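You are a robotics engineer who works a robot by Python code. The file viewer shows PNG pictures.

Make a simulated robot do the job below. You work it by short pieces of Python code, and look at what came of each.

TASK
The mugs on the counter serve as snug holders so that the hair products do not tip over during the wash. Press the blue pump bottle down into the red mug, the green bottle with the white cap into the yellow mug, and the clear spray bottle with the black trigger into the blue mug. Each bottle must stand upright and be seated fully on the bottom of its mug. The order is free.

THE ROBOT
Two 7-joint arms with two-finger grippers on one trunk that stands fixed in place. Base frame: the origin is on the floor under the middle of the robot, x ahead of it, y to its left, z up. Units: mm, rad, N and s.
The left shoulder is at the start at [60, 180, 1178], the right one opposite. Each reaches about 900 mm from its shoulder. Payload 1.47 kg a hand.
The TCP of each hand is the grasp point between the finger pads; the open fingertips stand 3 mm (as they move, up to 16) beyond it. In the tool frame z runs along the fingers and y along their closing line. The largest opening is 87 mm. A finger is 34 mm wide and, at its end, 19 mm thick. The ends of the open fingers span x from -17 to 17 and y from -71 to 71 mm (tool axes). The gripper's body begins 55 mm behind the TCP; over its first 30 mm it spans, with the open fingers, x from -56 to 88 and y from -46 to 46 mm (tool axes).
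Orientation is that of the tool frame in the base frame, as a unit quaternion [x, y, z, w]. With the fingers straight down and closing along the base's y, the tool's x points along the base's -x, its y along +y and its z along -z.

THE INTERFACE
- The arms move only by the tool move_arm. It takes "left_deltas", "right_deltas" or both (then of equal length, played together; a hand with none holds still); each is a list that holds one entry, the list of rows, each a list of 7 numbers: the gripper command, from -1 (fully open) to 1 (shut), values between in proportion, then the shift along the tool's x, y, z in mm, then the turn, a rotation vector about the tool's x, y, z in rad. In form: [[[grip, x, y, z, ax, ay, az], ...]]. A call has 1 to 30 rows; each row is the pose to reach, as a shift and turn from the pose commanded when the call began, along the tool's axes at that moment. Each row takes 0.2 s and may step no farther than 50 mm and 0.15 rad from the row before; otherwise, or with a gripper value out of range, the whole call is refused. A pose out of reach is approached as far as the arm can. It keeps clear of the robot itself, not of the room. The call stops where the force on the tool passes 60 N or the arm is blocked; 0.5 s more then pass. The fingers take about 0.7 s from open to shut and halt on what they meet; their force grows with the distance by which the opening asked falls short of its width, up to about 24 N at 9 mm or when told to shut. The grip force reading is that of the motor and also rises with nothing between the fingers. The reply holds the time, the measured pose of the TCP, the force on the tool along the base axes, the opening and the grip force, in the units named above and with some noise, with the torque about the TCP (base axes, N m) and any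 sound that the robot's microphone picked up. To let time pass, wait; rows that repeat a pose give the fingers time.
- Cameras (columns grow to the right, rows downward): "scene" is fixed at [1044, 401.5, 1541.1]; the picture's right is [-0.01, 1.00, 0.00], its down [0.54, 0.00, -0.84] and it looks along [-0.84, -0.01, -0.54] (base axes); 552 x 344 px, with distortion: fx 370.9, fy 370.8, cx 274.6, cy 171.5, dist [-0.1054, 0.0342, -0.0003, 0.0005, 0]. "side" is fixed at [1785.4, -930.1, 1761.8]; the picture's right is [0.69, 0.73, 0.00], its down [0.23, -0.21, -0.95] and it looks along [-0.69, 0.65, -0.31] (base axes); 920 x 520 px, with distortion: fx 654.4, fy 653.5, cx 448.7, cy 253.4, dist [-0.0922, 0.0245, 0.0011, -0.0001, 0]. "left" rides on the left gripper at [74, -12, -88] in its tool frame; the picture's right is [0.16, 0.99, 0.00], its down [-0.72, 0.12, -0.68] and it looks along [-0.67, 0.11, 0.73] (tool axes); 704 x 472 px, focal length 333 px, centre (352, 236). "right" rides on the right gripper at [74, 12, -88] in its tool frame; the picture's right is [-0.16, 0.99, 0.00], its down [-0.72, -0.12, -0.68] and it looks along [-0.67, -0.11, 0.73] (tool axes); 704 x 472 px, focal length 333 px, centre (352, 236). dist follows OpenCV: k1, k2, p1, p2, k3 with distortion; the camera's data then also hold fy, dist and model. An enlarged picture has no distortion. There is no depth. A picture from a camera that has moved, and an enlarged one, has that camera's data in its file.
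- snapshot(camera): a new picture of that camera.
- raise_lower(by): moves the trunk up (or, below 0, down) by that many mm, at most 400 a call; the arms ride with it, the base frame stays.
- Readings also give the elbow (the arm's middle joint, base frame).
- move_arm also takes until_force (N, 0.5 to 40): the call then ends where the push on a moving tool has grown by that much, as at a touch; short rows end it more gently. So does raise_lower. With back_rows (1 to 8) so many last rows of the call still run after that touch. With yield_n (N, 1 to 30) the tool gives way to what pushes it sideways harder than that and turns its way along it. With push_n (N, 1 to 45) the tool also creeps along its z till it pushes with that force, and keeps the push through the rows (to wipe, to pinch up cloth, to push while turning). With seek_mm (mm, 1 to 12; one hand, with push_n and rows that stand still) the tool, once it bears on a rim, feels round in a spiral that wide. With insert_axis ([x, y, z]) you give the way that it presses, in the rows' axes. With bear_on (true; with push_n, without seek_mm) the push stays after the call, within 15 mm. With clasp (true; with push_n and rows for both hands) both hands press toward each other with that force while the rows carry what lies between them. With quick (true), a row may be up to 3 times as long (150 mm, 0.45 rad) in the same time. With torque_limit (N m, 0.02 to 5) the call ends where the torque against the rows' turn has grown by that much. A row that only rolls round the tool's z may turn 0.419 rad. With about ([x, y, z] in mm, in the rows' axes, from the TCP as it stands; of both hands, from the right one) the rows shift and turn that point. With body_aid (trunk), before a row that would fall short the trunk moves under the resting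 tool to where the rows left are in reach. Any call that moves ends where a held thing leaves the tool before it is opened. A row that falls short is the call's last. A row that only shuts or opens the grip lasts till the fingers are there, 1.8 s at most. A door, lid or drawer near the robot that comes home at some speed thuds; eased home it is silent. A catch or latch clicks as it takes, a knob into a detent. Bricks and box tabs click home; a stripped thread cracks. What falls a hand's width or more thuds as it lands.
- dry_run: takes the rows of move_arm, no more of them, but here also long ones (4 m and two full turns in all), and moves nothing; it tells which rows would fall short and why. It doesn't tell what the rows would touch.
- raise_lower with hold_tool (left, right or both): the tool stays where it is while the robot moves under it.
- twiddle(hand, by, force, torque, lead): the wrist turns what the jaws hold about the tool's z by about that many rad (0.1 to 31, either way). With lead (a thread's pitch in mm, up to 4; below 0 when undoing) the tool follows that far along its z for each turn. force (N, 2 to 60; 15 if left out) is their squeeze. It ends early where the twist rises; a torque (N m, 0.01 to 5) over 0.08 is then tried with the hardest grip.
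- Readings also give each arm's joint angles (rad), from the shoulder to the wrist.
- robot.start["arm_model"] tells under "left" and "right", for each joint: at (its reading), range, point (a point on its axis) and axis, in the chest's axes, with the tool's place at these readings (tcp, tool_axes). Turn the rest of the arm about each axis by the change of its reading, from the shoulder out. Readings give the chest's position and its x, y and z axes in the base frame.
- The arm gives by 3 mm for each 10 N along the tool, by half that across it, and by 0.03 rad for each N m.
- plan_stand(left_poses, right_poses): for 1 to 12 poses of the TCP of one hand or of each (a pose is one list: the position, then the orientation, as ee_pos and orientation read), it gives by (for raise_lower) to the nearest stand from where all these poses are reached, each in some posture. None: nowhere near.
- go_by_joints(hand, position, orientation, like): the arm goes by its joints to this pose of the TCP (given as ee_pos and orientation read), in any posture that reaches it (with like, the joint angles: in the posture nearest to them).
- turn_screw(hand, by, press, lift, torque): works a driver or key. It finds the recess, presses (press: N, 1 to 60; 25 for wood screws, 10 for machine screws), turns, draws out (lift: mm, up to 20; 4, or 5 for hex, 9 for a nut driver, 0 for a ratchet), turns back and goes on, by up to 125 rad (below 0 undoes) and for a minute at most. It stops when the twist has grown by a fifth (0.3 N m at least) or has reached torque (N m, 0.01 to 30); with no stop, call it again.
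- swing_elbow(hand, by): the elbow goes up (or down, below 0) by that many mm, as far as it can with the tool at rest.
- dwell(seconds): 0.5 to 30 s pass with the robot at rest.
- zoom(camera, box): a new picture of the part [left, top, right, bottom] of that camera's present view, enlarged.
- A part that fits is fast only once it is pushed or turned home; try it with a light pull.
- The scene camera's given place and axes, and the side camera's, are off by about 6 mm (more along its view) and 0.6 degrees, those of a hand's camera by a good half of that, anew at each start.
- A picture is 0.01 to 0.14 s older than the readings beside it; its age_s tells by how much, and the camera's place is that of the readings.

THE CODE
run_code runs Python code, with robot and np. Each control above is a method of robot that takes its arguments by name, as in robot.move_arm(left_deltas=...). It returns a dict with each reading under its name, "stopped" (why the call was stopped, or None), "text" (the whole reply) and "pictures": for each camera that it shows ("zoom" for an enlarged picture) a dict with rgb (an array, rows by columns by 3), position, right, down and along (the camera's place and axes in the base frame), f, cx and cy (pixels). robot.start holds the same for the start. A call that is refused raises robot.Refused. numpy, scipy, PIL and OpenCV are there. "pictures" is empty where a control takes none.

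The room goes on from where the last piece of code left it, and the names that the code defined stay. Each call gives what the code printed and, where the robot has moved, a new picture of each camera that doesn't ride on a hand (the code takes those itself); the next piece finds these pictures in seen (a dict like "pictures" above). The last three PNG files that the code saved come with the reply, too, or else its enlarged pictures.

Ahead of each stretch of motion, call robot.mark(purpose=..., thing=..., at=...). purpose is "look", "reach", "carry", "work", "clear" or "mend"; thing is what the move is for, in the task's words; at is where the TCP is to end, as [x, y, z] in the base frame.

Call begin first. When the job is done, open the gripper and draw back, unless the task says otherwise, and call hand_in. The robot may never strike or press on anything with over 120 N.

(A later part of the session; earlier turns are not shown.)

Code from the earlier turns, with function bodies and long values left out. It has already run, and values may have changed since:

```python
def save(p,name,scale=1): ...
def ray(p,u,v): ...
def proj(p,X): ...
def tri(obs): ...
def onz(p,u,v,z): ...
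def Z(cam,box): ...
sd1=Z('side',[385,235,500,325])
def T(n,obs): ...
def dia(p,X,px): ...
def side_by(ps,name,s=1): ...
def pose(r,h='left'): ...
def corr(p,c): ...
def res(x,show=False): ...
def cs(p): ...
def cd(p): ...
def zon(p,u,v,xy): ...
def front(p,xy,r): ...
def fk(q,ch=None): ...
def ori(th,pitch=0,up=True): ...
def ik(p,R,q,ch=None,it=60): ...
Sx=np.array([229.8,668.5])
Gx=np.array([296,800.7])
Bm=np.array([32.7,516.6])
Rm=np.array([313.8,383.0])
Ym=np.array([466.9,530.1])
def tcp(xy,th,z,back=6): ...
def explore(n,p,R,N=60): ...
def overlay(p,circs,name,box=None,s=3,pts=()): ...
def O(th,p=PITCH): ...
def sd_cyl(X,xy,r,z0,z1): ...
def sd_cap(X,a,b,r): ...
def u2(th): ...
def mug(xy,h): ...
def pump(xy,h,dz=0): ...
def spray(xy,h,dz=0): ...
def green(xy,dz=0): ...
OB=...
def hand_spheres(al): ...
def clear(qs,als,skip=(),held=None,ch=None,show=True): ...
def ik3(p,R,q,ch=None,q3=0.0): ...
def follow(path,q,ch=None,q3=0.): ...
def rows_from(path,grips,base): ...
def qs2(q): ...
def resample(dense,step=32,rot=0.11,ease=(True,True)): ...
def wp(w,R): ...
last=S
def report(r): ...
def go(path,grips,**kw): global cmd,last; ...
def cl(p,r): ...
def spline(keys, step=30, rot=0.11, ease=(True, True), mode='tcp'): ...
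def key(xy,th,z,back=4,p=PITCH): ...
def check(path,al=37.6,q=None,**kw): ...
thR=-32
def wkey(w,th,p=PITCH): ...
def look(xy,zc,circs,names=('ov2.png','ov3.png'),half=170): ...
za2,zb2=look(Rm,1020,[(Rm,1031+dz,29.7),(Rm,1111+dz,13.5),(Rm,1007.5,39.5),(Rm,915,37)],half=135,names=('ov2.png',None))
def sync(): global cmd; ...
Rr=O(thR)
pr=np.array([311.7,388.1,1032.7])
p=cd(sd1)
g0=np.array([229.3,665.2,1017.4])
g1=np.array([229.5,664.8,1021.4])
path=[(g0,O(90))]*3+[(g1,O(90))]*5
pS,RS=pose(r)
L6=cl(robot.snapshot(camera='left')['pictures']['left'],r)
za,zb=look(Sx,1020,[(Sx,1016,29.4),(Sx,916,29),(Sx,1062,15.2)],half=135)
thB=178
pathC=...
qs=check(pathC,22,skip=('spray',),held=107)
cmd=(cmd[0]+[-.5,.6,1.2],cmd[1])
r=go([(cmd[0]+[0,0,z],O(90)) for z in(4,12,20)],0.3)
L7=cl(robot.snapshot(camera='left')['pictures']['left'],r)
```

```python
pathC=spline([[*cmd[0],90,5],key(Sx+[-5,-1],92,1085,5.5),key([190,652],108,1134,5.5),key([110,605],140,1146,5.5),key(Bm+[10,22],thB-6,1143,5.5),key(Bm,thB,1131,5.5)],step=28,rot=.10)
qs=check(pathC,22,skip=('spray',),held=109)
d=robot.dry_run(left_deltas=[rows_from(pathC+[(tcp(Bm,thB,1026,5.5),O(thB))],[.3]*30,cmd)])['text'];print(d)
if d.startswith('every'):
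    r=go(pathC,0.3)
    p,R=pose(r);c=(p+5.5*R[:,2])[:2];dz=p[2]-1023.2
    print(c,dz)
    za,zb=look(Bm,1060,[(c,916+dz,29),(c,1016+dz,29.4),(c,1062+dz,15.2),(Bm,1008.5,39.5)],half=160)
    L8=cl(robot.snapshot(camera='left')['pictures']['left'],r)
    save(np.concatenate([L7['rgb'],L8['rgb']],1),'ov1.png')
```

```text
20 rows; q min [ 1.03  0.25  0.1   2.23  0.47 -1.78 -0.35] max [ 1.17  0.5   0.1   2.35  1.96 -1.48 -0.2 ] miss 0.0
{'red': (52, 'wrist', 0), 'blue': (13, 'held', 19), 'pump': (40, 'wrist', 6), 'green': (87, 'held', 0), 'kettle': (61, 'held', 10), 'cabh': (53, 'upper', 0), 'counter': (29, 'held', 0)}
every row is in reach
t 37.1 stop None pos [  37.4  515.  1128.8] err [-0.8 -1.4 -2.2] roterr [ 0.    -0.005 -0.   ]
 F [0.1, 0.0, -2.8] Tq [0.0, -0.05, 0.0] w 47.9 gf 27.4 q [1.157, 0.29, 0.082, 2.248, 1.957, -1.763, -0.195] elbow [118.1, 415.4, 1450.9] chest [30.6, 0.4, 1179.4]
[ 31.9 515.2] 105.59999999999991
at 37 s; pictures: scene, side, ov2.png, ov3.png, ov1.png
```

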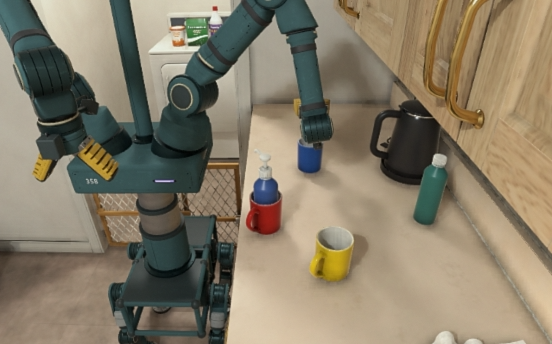

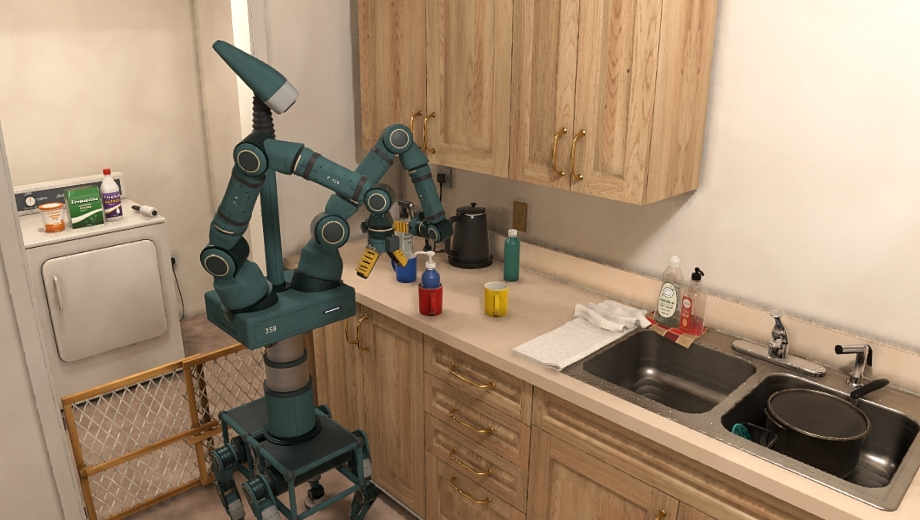

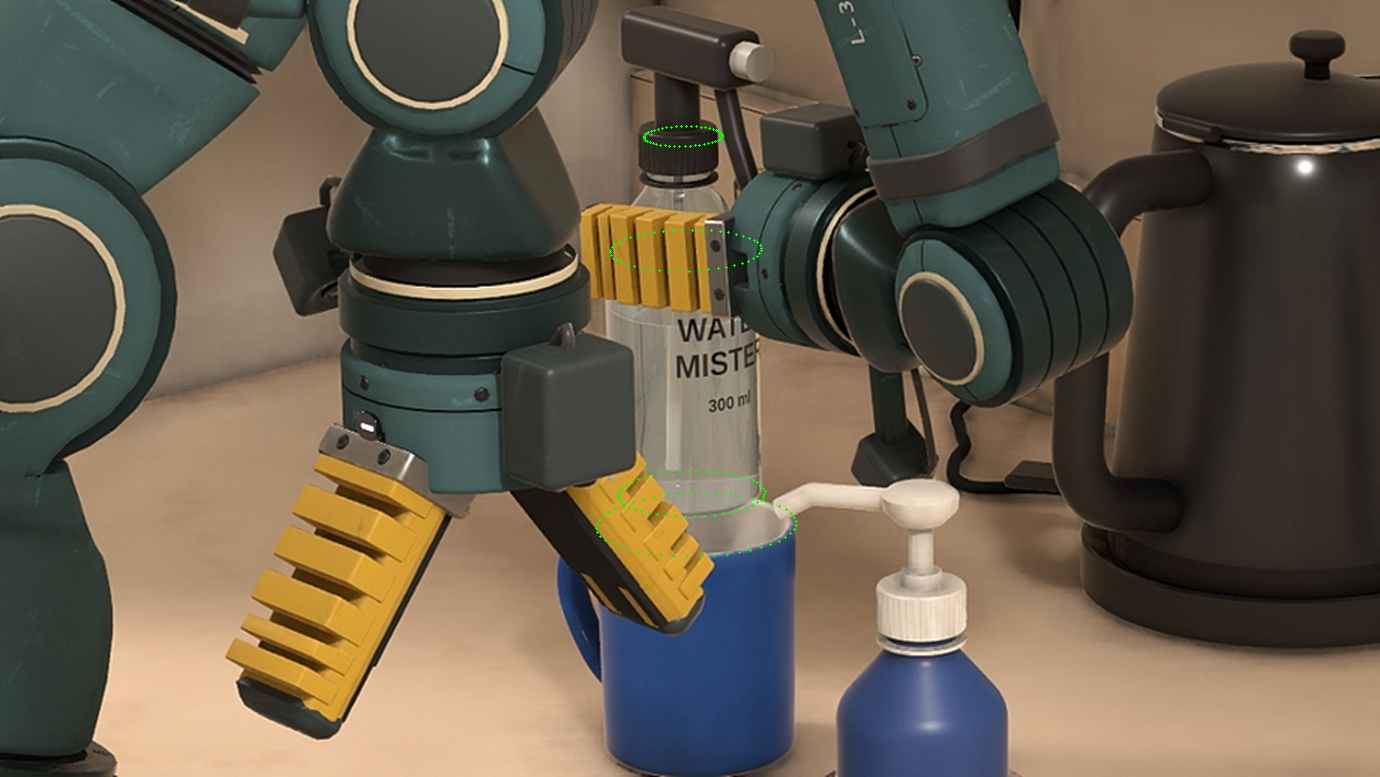

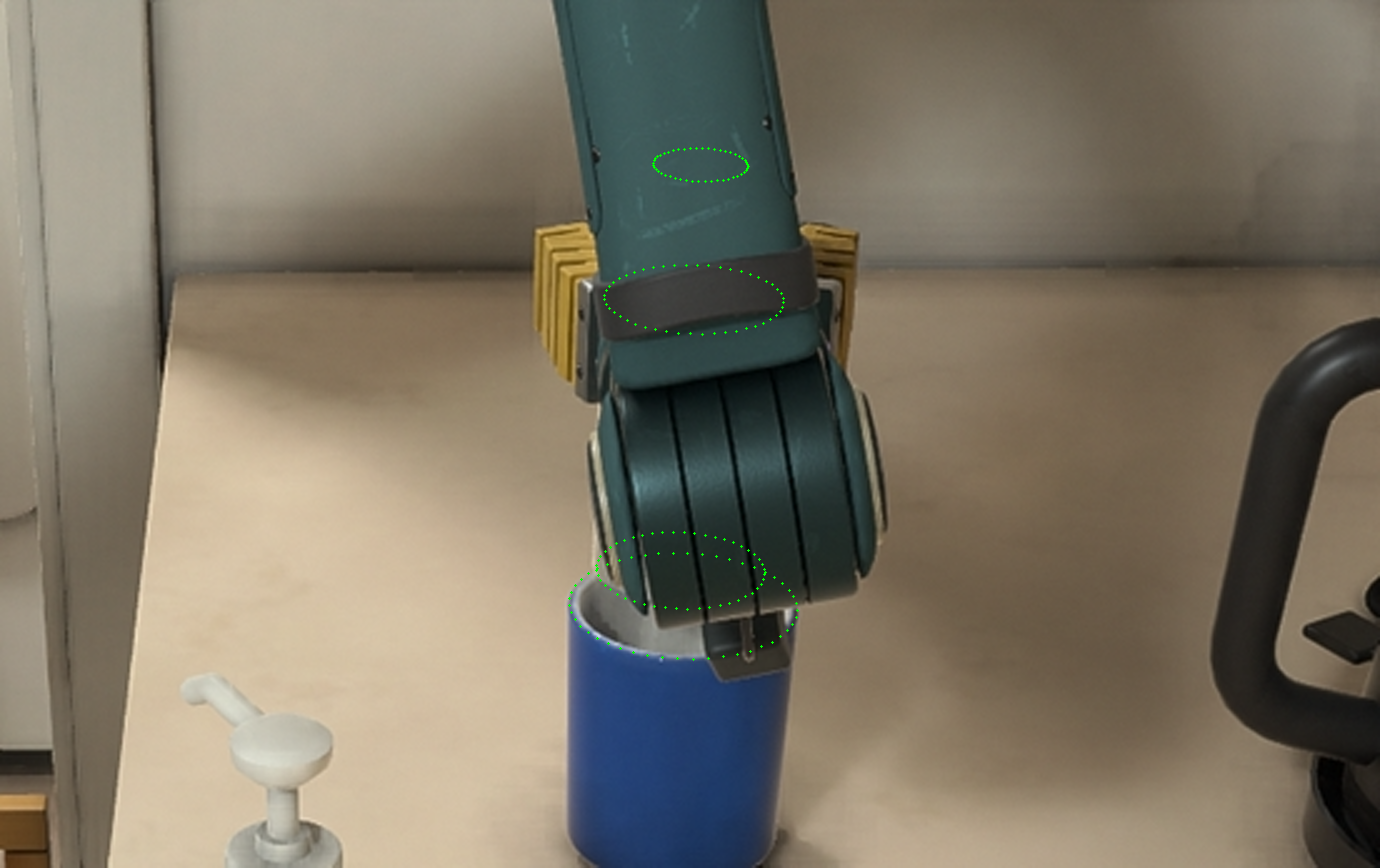

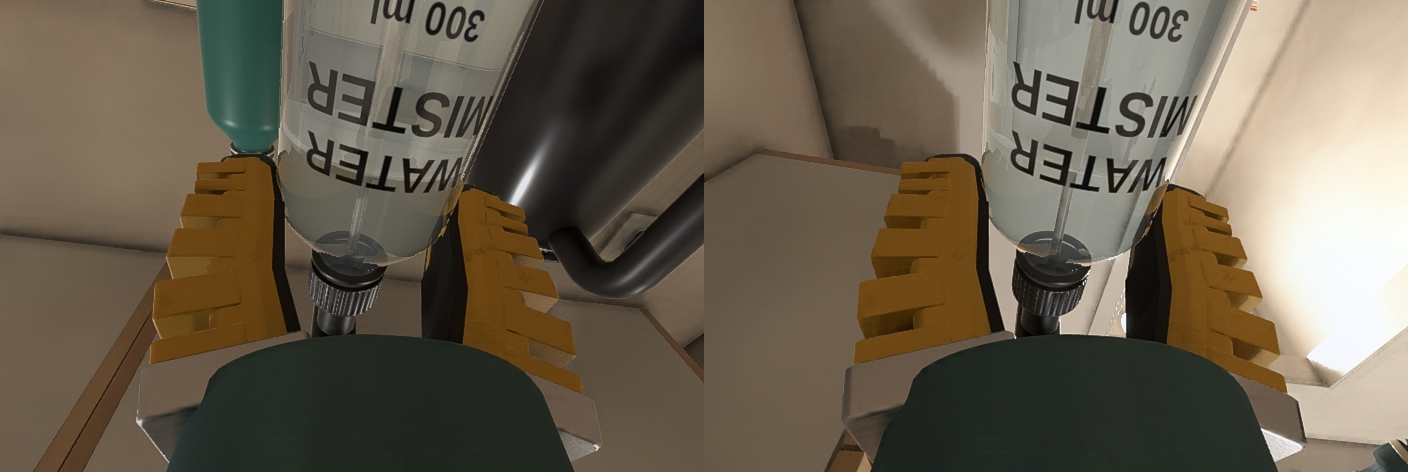

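```python
Bt=Bm+[2.3,1.7]
robot.mark(purpose='work',thing='clear spray bottle with the black trigger',at=[float(v) for v in tcp(Bt,thB,1030,5.5)])
path=[(tcp(Bt,thB,z,5.5),O(thB)) for z in(1127,1115,1100,1085,1070,1055,1045,1040,1037,1034,1032,1030,1028,1026,1024,1022)]
r=go(path,0.3,until_force=11)
p,R=pose(r);dz=p[2]-1023.2;print(dz)
za,zb=look(Bm,1020,[(Bm,1016+dz,29.4),(Bm,1062+dz,15.2),(Bm,1008.5,39.5),(Bm,916,37)],half=135)
L9=cl(robot.snapshot(camera='left')['pictures']['left'],r)
save(np.concatenate([L8['rgb'],L9['rgb']],1),'ov1.png')
```

```text
t 42.6 stop stopped in row 15 (left hand): the force on the tool changed by as much as was asked; the commanded pose now lies on the row's line, as far along as the tool got pos [  41.3  517.8 1030.2] err [ 0.8 -0.3  8.2] roterr [ 0.003 -0.008 -0.003]
 F [0.6, 0.3, 0.9] Tq [0.04, -0.06, -0.05] w 47.9 gf 27.8 q [1.18, 0.578, 0.073, 2.162, 1.941, -1.681, -0.005] elbow [149.6, 475.1, 1375.8] chest [30.5, 0.8, 1180.5]
7.0
at 43 s; pictures: scene, side, ov2.png, ov3.png, ov1.png
```

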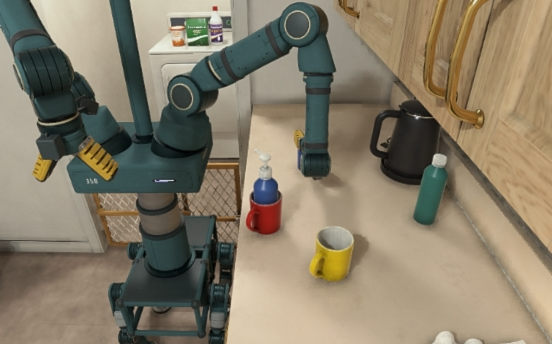

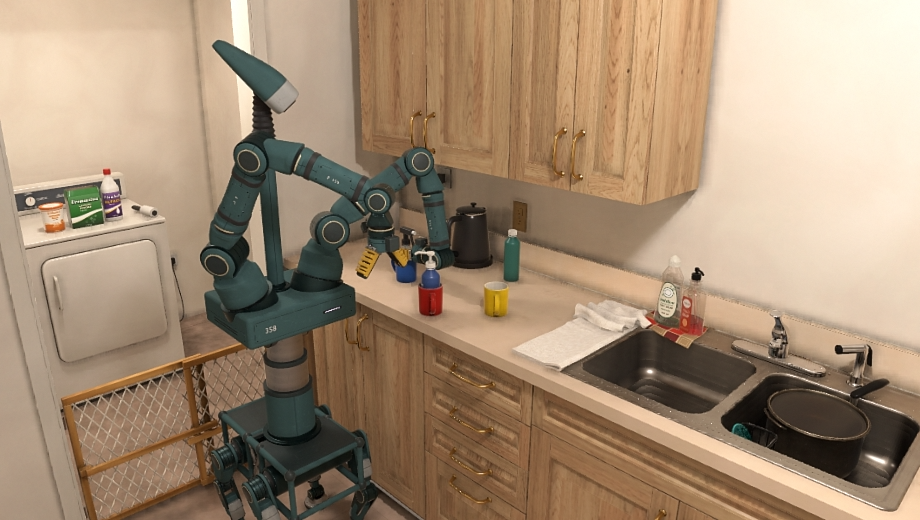

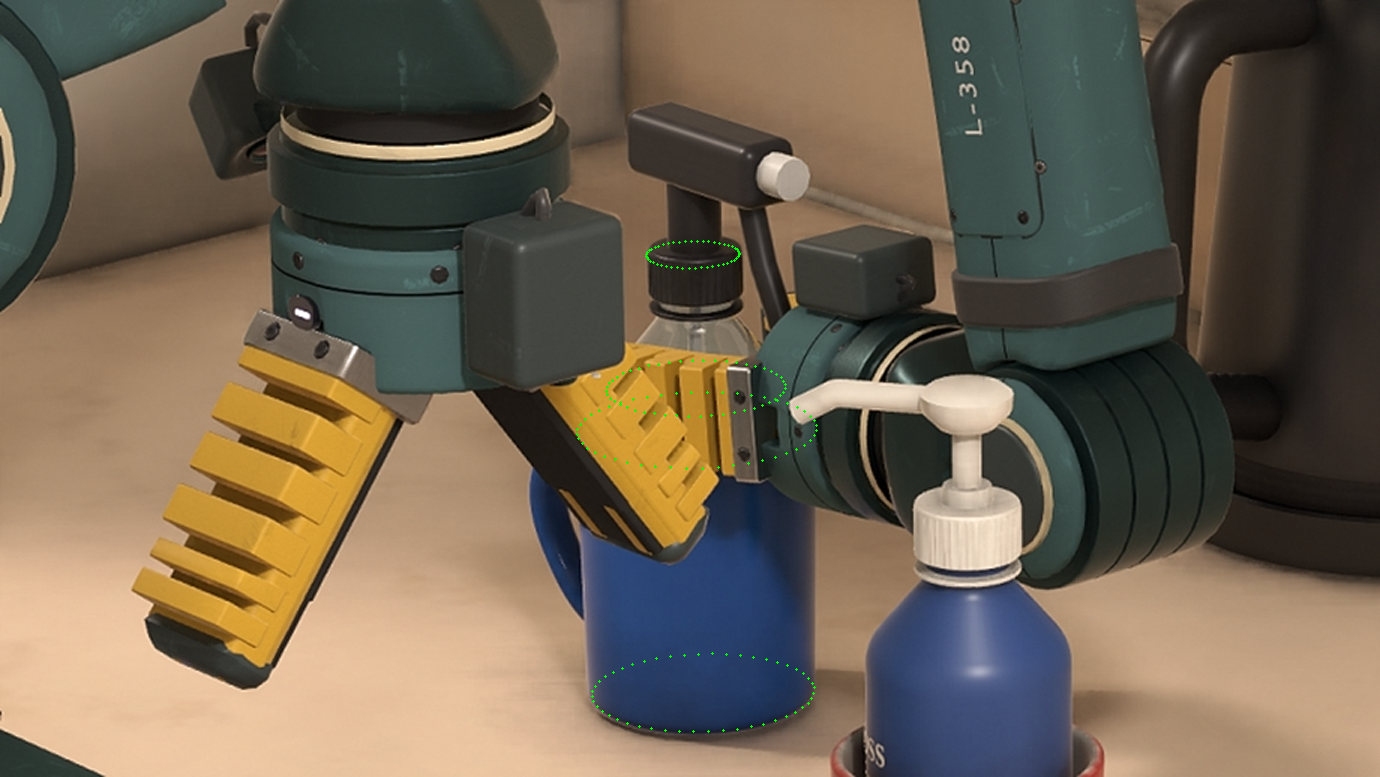

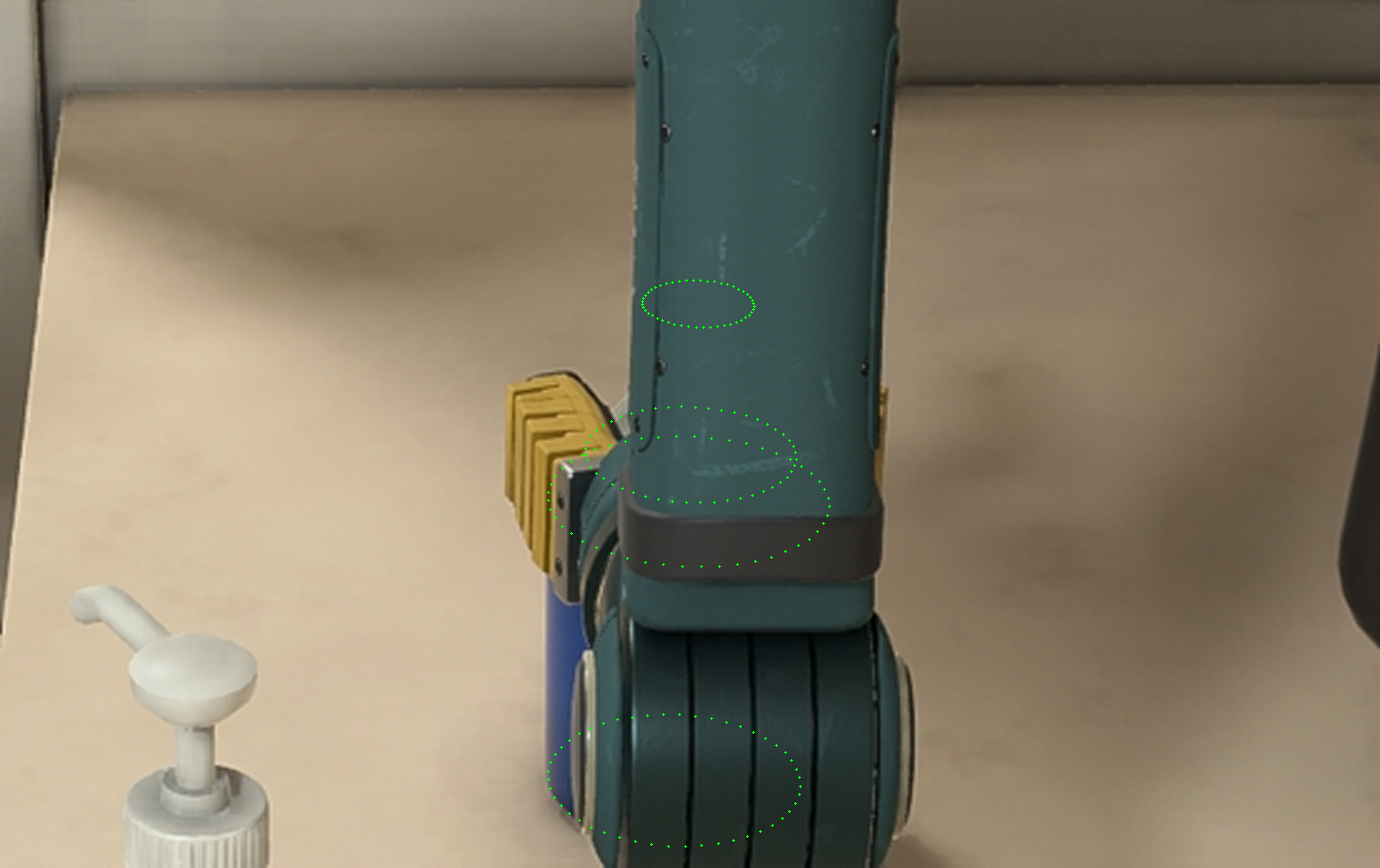

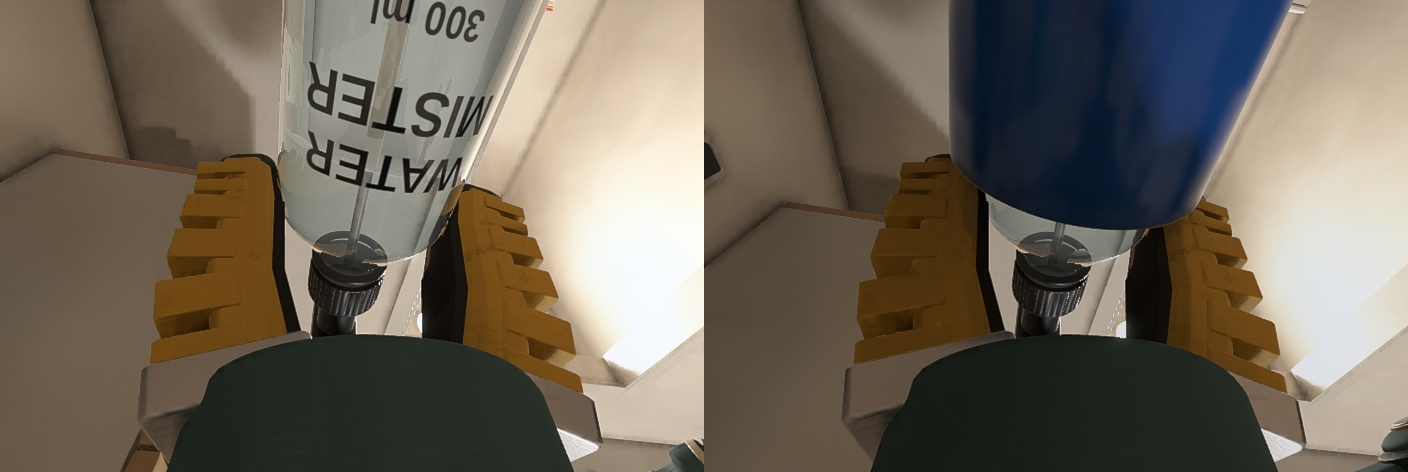

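```python
cmd=(np.r_[tcp(Bt,thB,0,5.5)[:2]+[0.4,-0.3],1030.0],O(thB))
OB['spray']=spray(Bm,thB-180,7)
thG=76;thY=12;zG=1040
pc=spline([[*cmd[0],thB,5],key(Bt,thB,1034,45),key(Bt+[0,8],thB-3,1040,80)],step=30,ease=(True,False))
kD=[key(Bt+[0,8],thB-3,1040,80),wkey([318,528,1062],155),wkey([300,532,1066],115),wkey([258,540,1064],86),key(Gx,thG,zG+2,42)]
pathD=spline(kD,mode='wrist',step=35,rot=.13)
qs=check(pc+pathD)
for (p,R),q in zip(pc+pathD,qs):
    b=clear([q],[37.6],show=False);print(p,round(np.degrees(np.arctan2(R[1,2],R[0,2]))),fk(q)[2][3],{k:v[:2] for k,v in b.items() if v[0]<45})
pathE=spline([key(Gx,thG,zG),key(Gx+[3,-4],thG-1,zG+45),key([345,770],64,zG+105),key([425,670],40,zG+124),key(Ym+[-2,24],thY+5,zG+120),key(Ym,thY,zG+109)])
check(pathE,22,q=qs[-1],skip=('green',),held=126)
rel=[cmd]*4
print(robot.dry_run(left_deltas=[rows_from(pc+pathD+[(tcp(Gx,thG,zG,4),O(thG))]+pathE[::4]+[(tcp(Ym,thY,zG,4),O(thY))],[-1]*30,cmd)])['text'])
```

```text
20 rows; q min [ 1.03  0.56  0.1   1.97  0.15 -1.8  -0.34] max [ 1.24  0.62  0.1   2.15  2.03 -1.26 -0.  ] miss 0.0
{'red': (42, 'wrist', 3), 'yellow': (70, 'wrist', 7), 'blue': (19, 'finger', 0), 'pump': (38, 'wrist', 3), 'spray': (15, 'box', 0), 'green': (37, 'finger', 14), 'kettle': (56, 'finger', 19), 'cab': (65, 'fore', 19), 'cabh': (32, 'upper', 19), 'counter': (26, 'cam', 0)}
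[  49.4  517.3 1030.6] 178 [ 150.1  477.8 1371.5] {'blue': (19, 'finger'), 'spray': (15, 'box'), 'cabh': (39, 'upper'), 'counter': (26, 'cam')}
[  66.5  516.8 1032.4] 178 [ 159.2  475.4 1370.6] {'blue': (28, 'finger'), 'spray': (29, 'box'), 'cabh': (44, 'upper'), 'counter': (28, 'cam')}
[  90.8  517.  1035.6] 178 [ 171.7  471.4 1369.7] {'blue': (43, 'finger'), 'counter': (31, 'cam')}
[ 114.7  519.3 1040. ] 175 [ 184.1  465.9 1370.2] {'red': (42, 'wrist'), 'pump': (38, 'wrist'), 'counter': (36, 'cam')}
[ 118.5  531.3 1040.8] 173 [ 184.6  466.2 1369.5] {'pump': (43, 'wrist'), 'counter': (36, 'cam')}
[ 125.5  554.2 1042.3] 168 [ 185.1  466.9 1368.2] {'spray': (34, 'finger'), 'counter': (38, 'cam')}
[ 135.7  586.6 1044.1] 161 [ 185.1  467.7 1366.9] {'spray': (33, 'finger'), 'counter': (40, 'cam')}
[ 146.1  613.1 1045.4] 154 [ 184.6  467.8 1367. ] {'counter': (41, 'cam')}
[ 157.1  635.8 1046.6] 146 [ 183.4  467.7 1368. ] {'counter': (42, 'cam')}
[ 169.5  656.2 1047.6] 139 [ 181.6  467.6 1369.3] {'counter': (43, 'cam')}
[ 183.2  674.1 1048.4] 131 [ 179.4  467.7 1370.7] {'counter': (44, 'cam')}
[ 198.7  690.  1049. ] 124 [ 176.9  467.9 1371.9] {}
[ 215.2  703.1 1049.2] 117 [ 174.2  468.2 1373. ] {'green': (43, 'finger')}
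[ 231.2  713.8 1049.1] 109 [ 170.7  468.9 1374. ] {'green': (37, 'finger')}
[ 245.1  721.8 1048.8] 102 [ 165.2  470.  1375.5] {'green': (37, 'finger'), 'counter': (44, 'cam')}
[ 257.6  727.2 1048.2] 94 [ 158.8  471.3 1376.9] {'green': (42, 'finger'), 'counter': (44, 'cam')}
[ 269.7  730.8 1047.4] 87 [ 151.9  473.  1377.7] {'cabh': (43, 'upper'), 'counter': (43, 'cam')}
[ 278.4  739.1 1045.7] 82 [ 146.   476.2 1375.7] {'cabh': (39, 'upper'), 'counter': (41, 'cam')}
[ 283.5  752.6 1043.3] 78 [ 141.1  480.6 1371.2] {'green': (43, 'finger'), 'cabh': (35, 'upper'), 'counter': (39, 'cam')}
[ 285.8  759.9 1042. ] 76 [ 138.6  483.  1368.4] {'green': (39, 'finger'), 'cabh': (32, 'upper'), 'counter': (38, 'cam')}
16 rows; q min [ 1.02  0.25  0.1   1.85 -0.83 -1.15 -0.25] max [ 1.24  0.61  0.1   2.23  0.16 -0.95  0.1 ] miss 0.0
{'yellow': (14, 'held', 15), 'pump': (56, 'wrist', 15), 'kettle': (79, 'finger', 0), 'cab': (56, 'fore', 0), 'cabh': (30, 'upper', 0), 'counter': (10, 'held', 0)}
every row is in reach
at 43 s; pictures: scene, side
```

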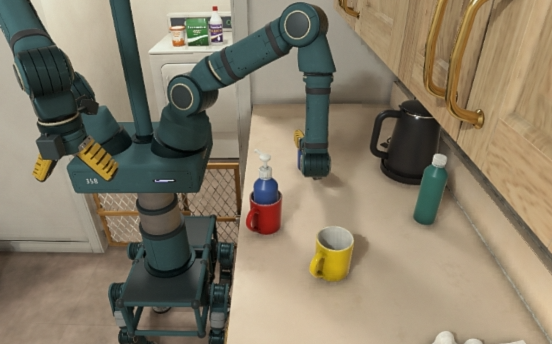

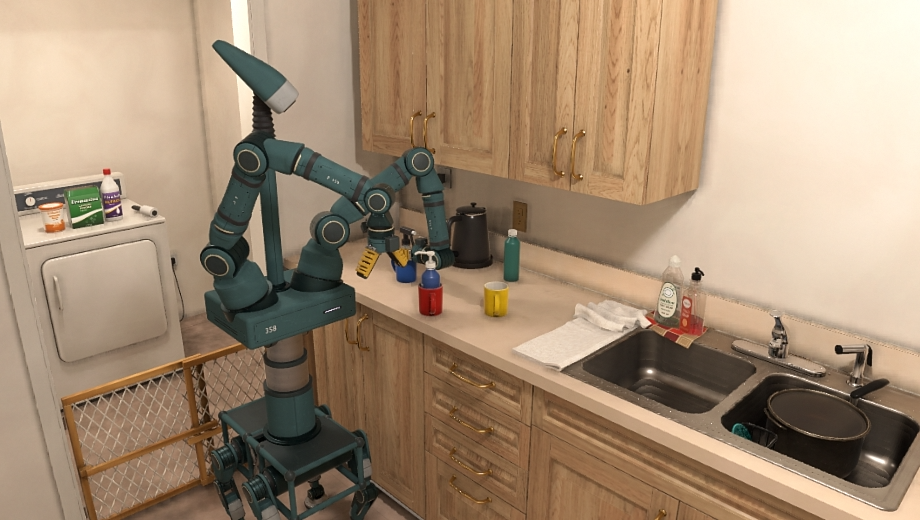

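```python
robot.mark(purpose='clear',thing='clear spray bottle with the black trigger',at=[float(v) for v in pc[-1][0]])
r=go([cmd]*4+pc,[-.2,-.6,-1,-1]+[-1]*len(pc))
if r['stopped'] is None:
    robot.mark(purpose='reach',thing='green bottle with the white cap',at=[float(v) for v in tcp(Gx,thG,zG,4)])
    r=go(pathD,-1)
sn=robot.snapshot(camera='left');print({k:v for k,v in sn.items() if k.startswith('left_ee')})
L10=cl(sn['pictures']['left'],r)
overlay(L10,[(Gx,1059,28.6),(Gx,1000,28.6),(Gx,1103,15.8),(Gx,1087,15.8)],'ov1.png',None,1.5)
za,zb=look(Bm,1020,[(Bm,1023,29.4),(Bm,1069,15.2),(Bm,1008.5,39.5),(Bm,916,37)],half=135)
```

```text
t 45.7 stop None pos [ 115.6  517.8 1038.8] err [ 0.9 -1.5 -1.2] roterr [ 0.001 -0.006 -0.   ]
 F [0.6, 0.3, 0.0] Tq [-0.03, 0.02, 0.01] w 86.5 gf 0.1 q [1.047, 0.611, 0.119, 2.066, 2.03, -1.792, -0.033] elbow [180.9, 465.2, 1367.5] chest [30.4, 0.8, 1180.6]
t 49.3 stop None pos [ 283.7  759.1 1040.9] err [-2.1 -0.8 -1.1] roterr [ 0.003 -0.002 -0.001]
 F [0.8, 0.3, 0.0] Tq [0.02, -0.02, 0.01] w 86.5 gf 0.1 q [1.121, 0.59, -0.058, 1.977, 0.161, -1.253, -0.143] elbow [161.0, 474.0, 1372.4] chest [30.5, 1.1, 1180.6]
{}
at 49 s; pictures: scene, side, ov1.png, ov2.png, ov3.png
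```

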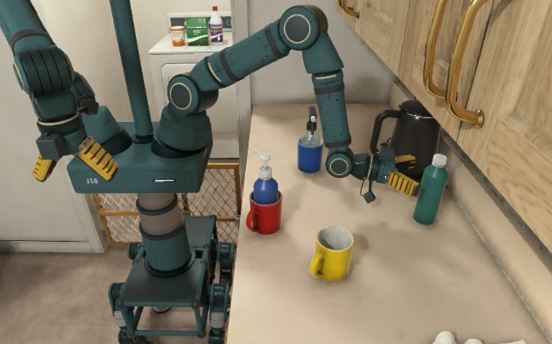

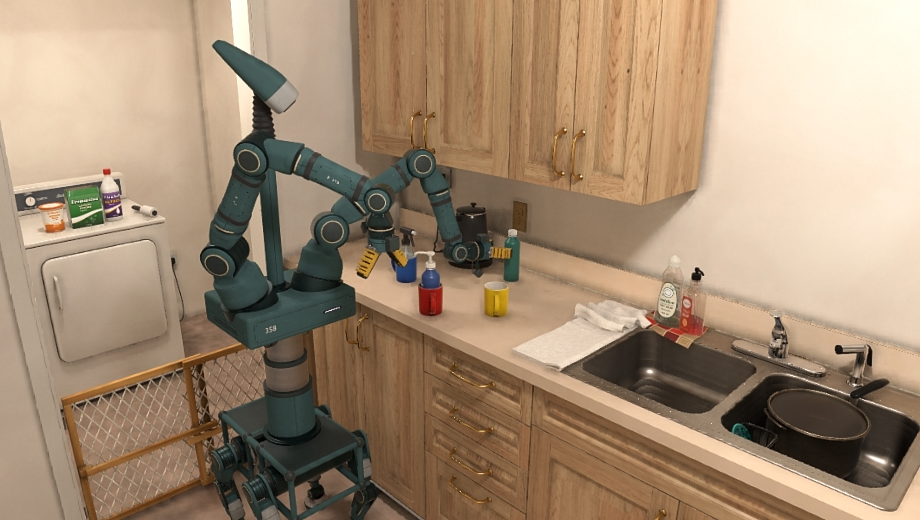

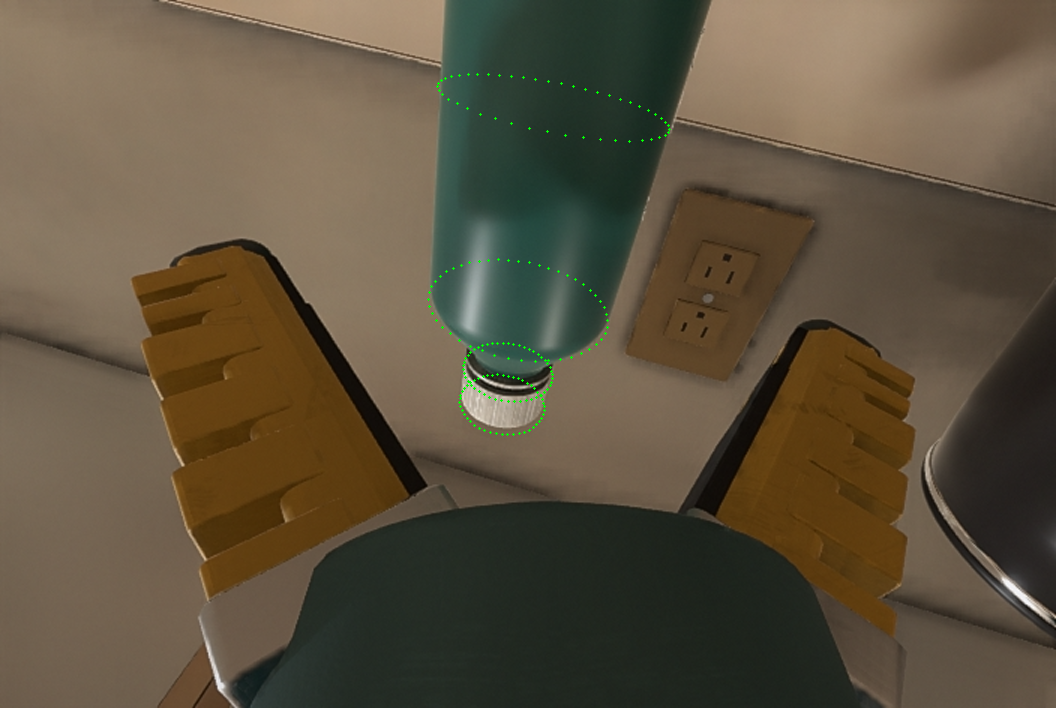

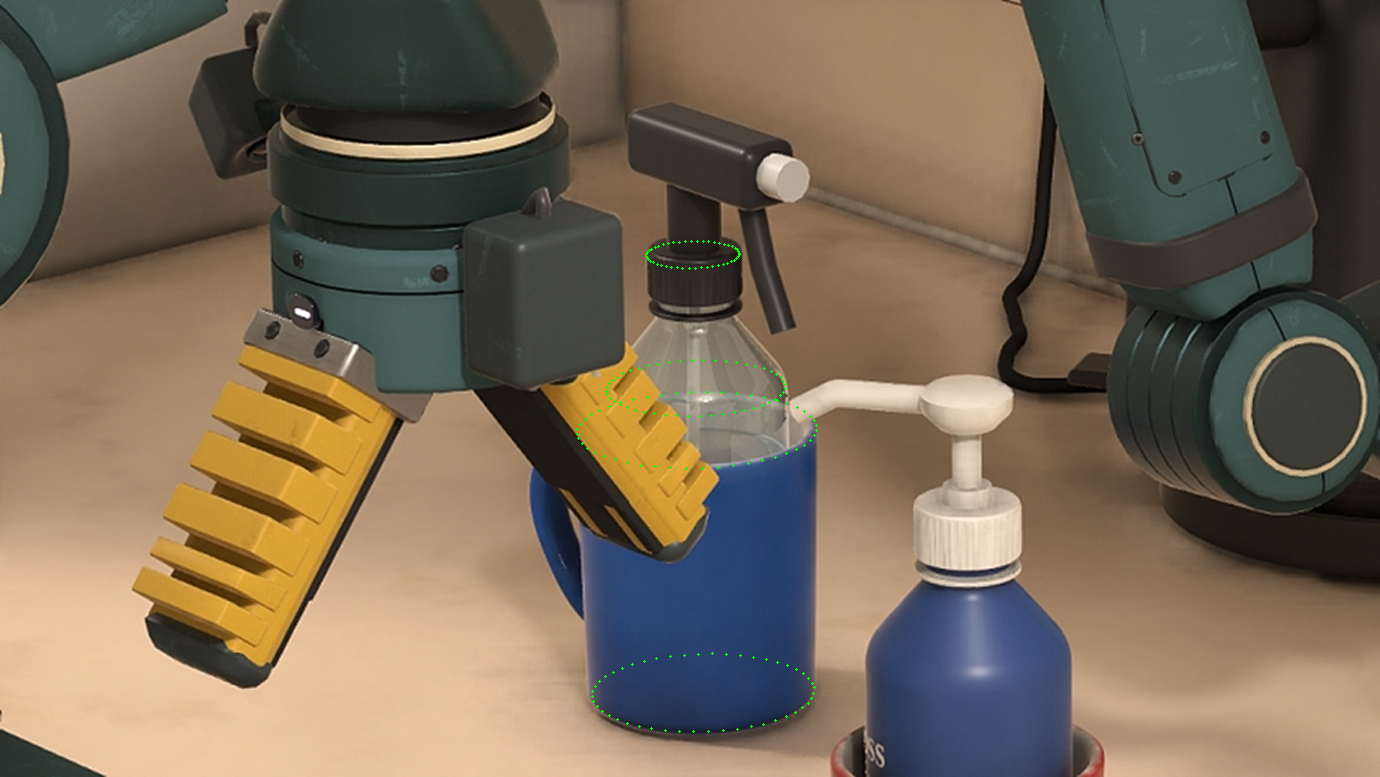

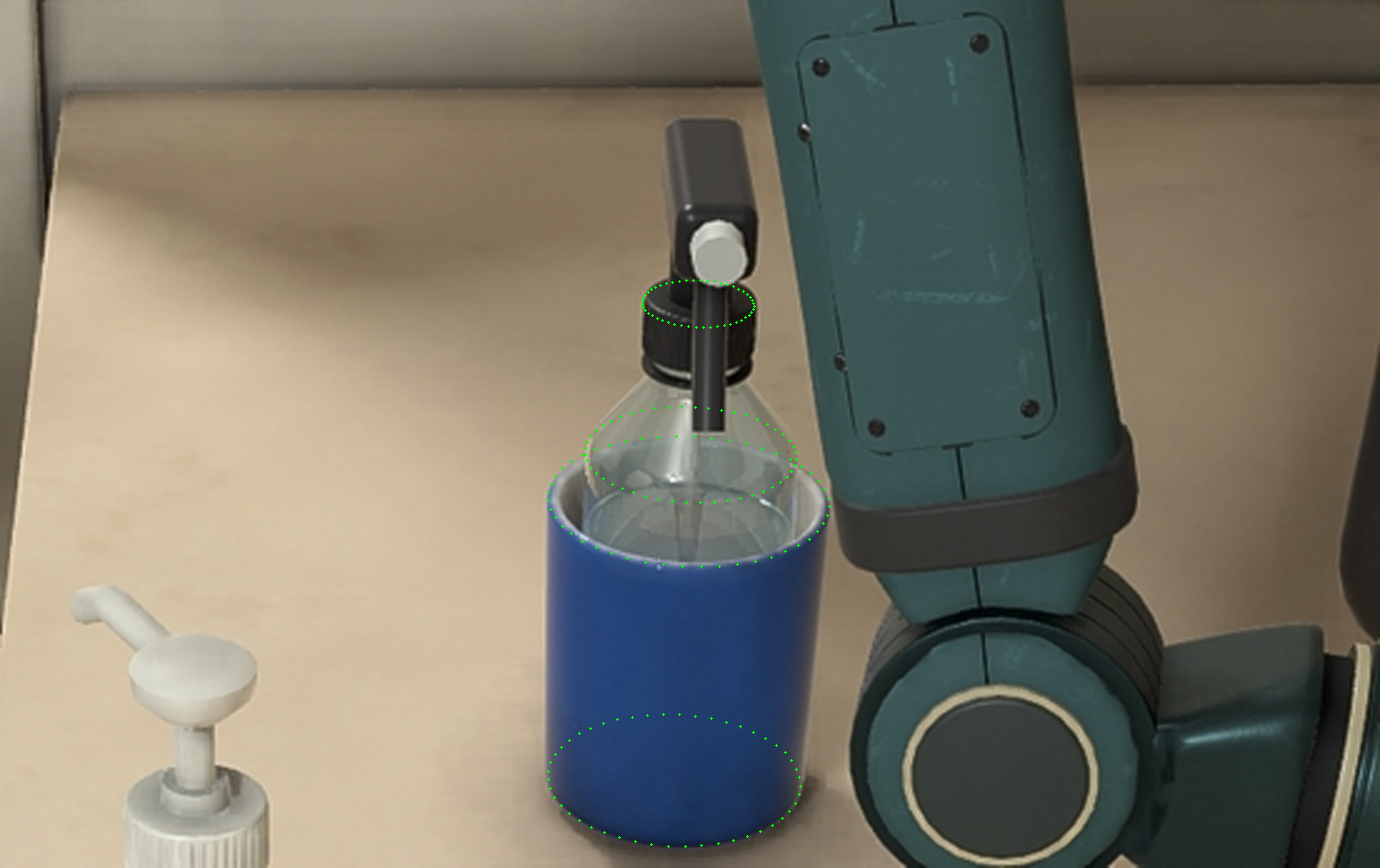

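```python
pn=sn['pictures']['left']['position']-pose(last)[1]@[73.6,-11.8,-88];print('settled',pn,pn-cmd[0])
cmd=(0.35*pn+0.35*pose(last)[0]+0.3*cmd[0],cmd[1])
path=[(tcp(Gx,thG,zG,b),O(thG)) for b in(36,24,13,6,3,3,3,3,3)]
robot.mark(purpose='reach',thing='green bottle with the white cap',at=[float(v) for v in path[-1][0]])
r=go(path,[-1,-1,-1,-.9,-.75,-.55,-.35,-.15,0.3])
pG,RG_=pose(r)
L11=cl(robot.snapshot(camera='left')['pictures']['left'],r)
a=overlay(L11,[(Gx,1059,28.6),(Gx,1000,28.6),(Gx,1103,15.8),(Gx,1087,15.8)],None,None,1)
if r['stopped'] is None and 44<r['left_width']<56 and r['left_gripper_force']>20:
    pathE=spline([key(Gx,thG,zG,3),key(Gx+[3,-4],thG-1,zG+45),key([345,770],64,zG+105),key([425,670],40,zG+124),key(Ym+[-2,24],thY+5,zG+120),key(Ym,thY,zG+109)])
    robot.mark(purpose='carry',thing='green bottle with the white cap',at=[float(v) for v in tcp(Ym,thY,zG+6,4)])
    r=go(pathE,0.3)
    p,R=pose(r);c=(p+4*R[:,2])[:2];dz=p[2]-pG[2];print(c,dz)
    za,zb=look(Ym,1070,[(c,916+dz,28),(c,1059+dz,28.6),(c,1103+dz,15.8),(Ym,1007.5,39.5)],half=160)
    L12=cl(robot.snapshot(camera='left')['pictures']['left'],r)
    a=np.concatenate([a,L12['rgb']],1)
save(a,'ov1.png')
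```

```text
settled [ 283.2  761.  1041.1] [-2.6  1.1 -0.9]
t 52.9 stop None pos [ 296.4  798.  1040. ] err [1.1 0.2 0. ] roterr [ 0.005 -0.004  0.003]
 F [-0.9, 1.2, 0.5] Tq [-0.05, -0.04, -0.02] w 53.3 gf 23.4 q [1.122, 0.635, -0.065, 1.827, 0.164, -1.15, -0.15] elbow [166.2, 482.5, 1355.9] chest [30.3, 1.0, 1180.6]
t 56.5 stop None pos [ 463.1  528.6 1149. ] err [ 0.1 -0.7  0. ] roterr [ 0.001 -0.    -0.002]
 F [0.0, -0.8, -3.8] Tq [0.03, -0.01, 0.01] w 53.3 gf 23.6 q [1.049, 0.278, 0.122, 2.225, -0.831, -1.068, 0.089] elbow [134.2, 402.3, 1456.6] chest [30.3, 1.1, 1180.5]
[467.  529.4] 109.0
at 57 s; pictures: scene, side, ov2.png, ov3.png, ov1.png
```

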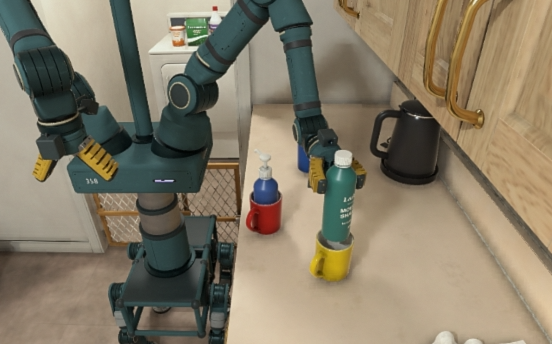

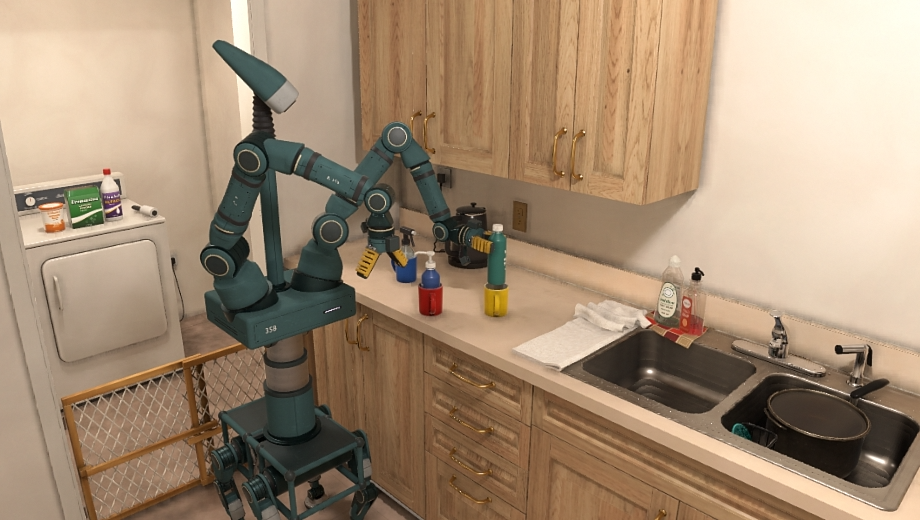

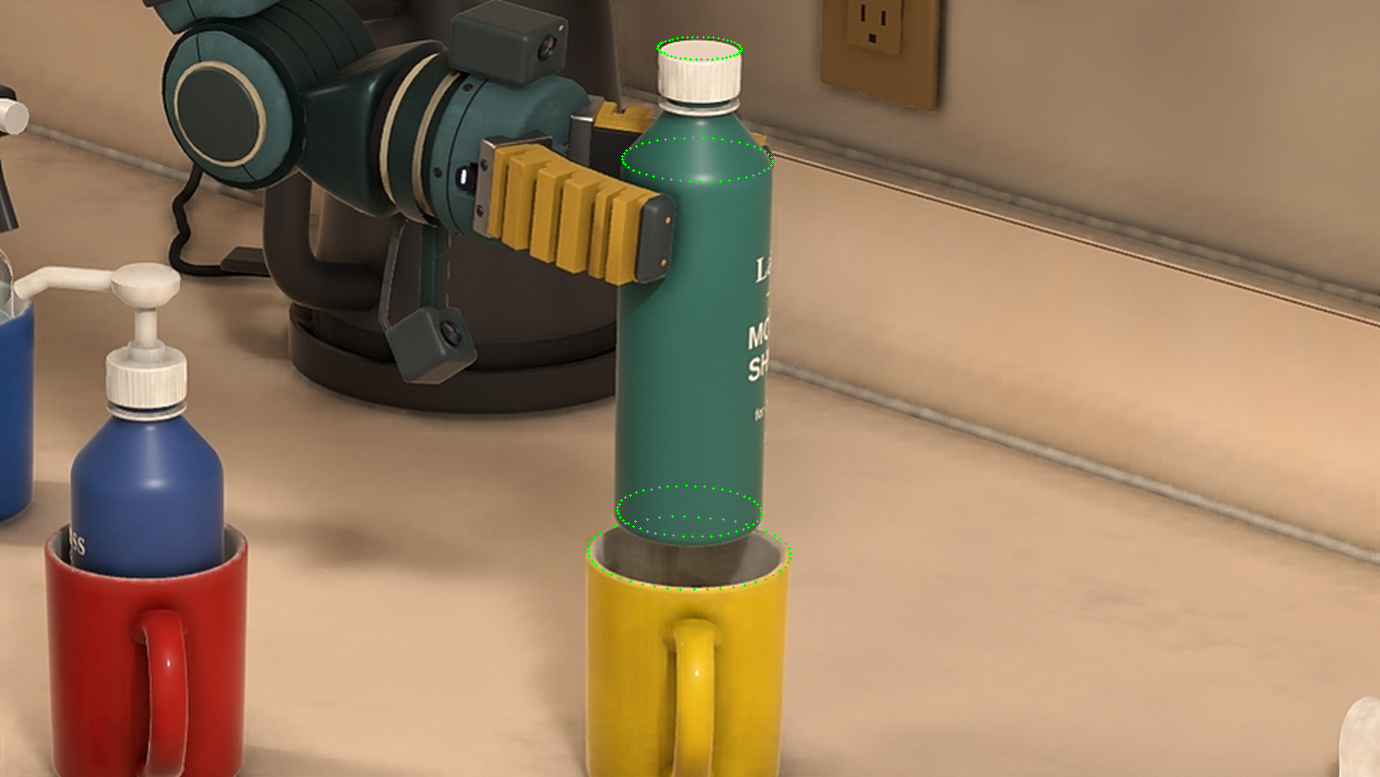

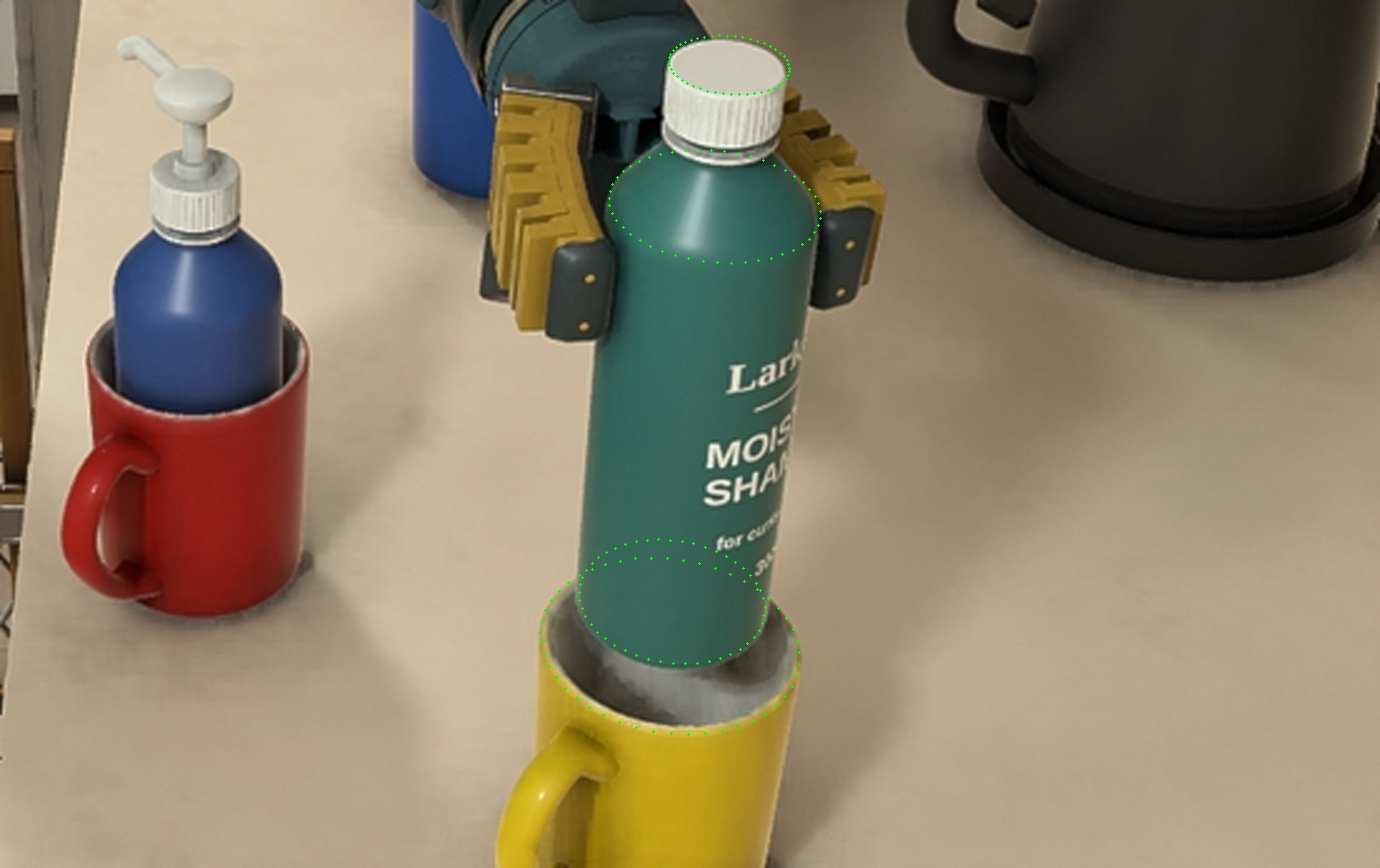

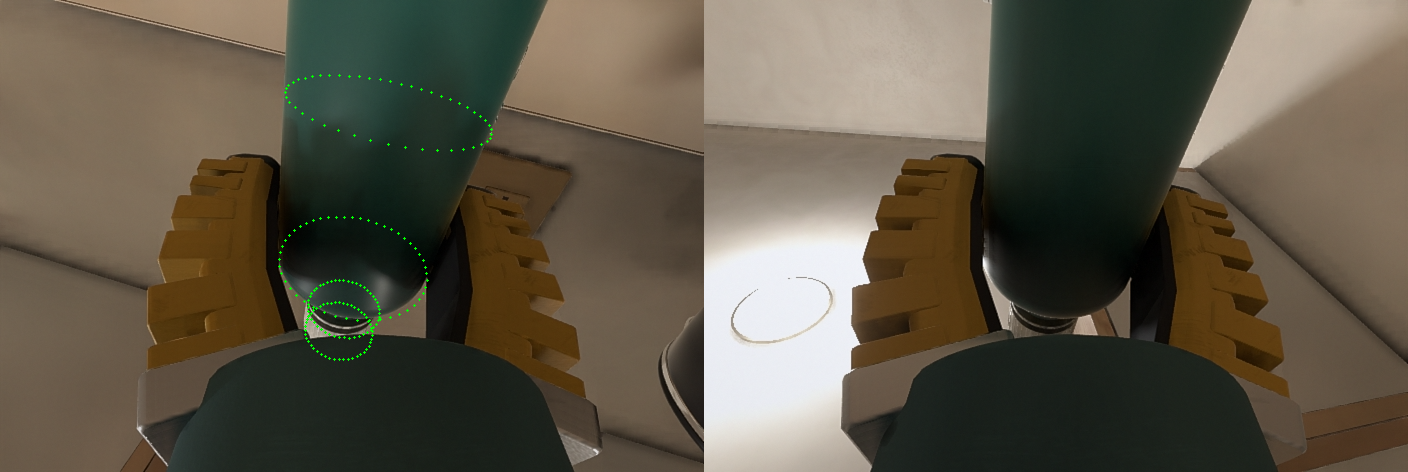

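```python
Yt=Ym+[-0.4,0.6]
robot.mark(purpose='work',thing='green bottle with the white cap',at=[float(v) for v in tcp(Yt,thY,1046,4)])
path=[(tcp(Yt,thY,z,4),O(thY)) for z in(1140,1125,1110,1095,1080,1068,1060,1055,1052,1049,1047,1045,1043,1041,1039,1037)]
r=go(path,0.3,until_force=11)
p,R=pose(r);dz=p[2]-pG[2];print(dz)
za,zb=look(Ym,1020,[(Ym,1059+6.5,28.6),(Ym,1103+6.5,15.8),(Ym,1007.5,39.5),(Ym,915,37)],half=135)
```

```text
t 62.0 stop stopped in row 14 (left hand): the force on the tool changed by as much as was asked; the commanded pose now lies on the row's line, as far along as the tool got pos [ 465.2  528.6 1048.2] err [ 2.6 -1.3 11.2] roterr [ 0.002 -0.003  0.002]
 F [-0.5, 0.7, 0.2] Tq [-0.05, 0.08, 0.01] w 53.7 gf 23.8 q [1.061, 0.559, 0.084, 2.164, -0.822, -1.236, -0.072] elbow [172.0, 461.4, 1383.2] chest [30.1, 0.9, 1180.5]
8.200000000000045
at 62 s; pictures: scene, side, ov2.png, ov3.png
```

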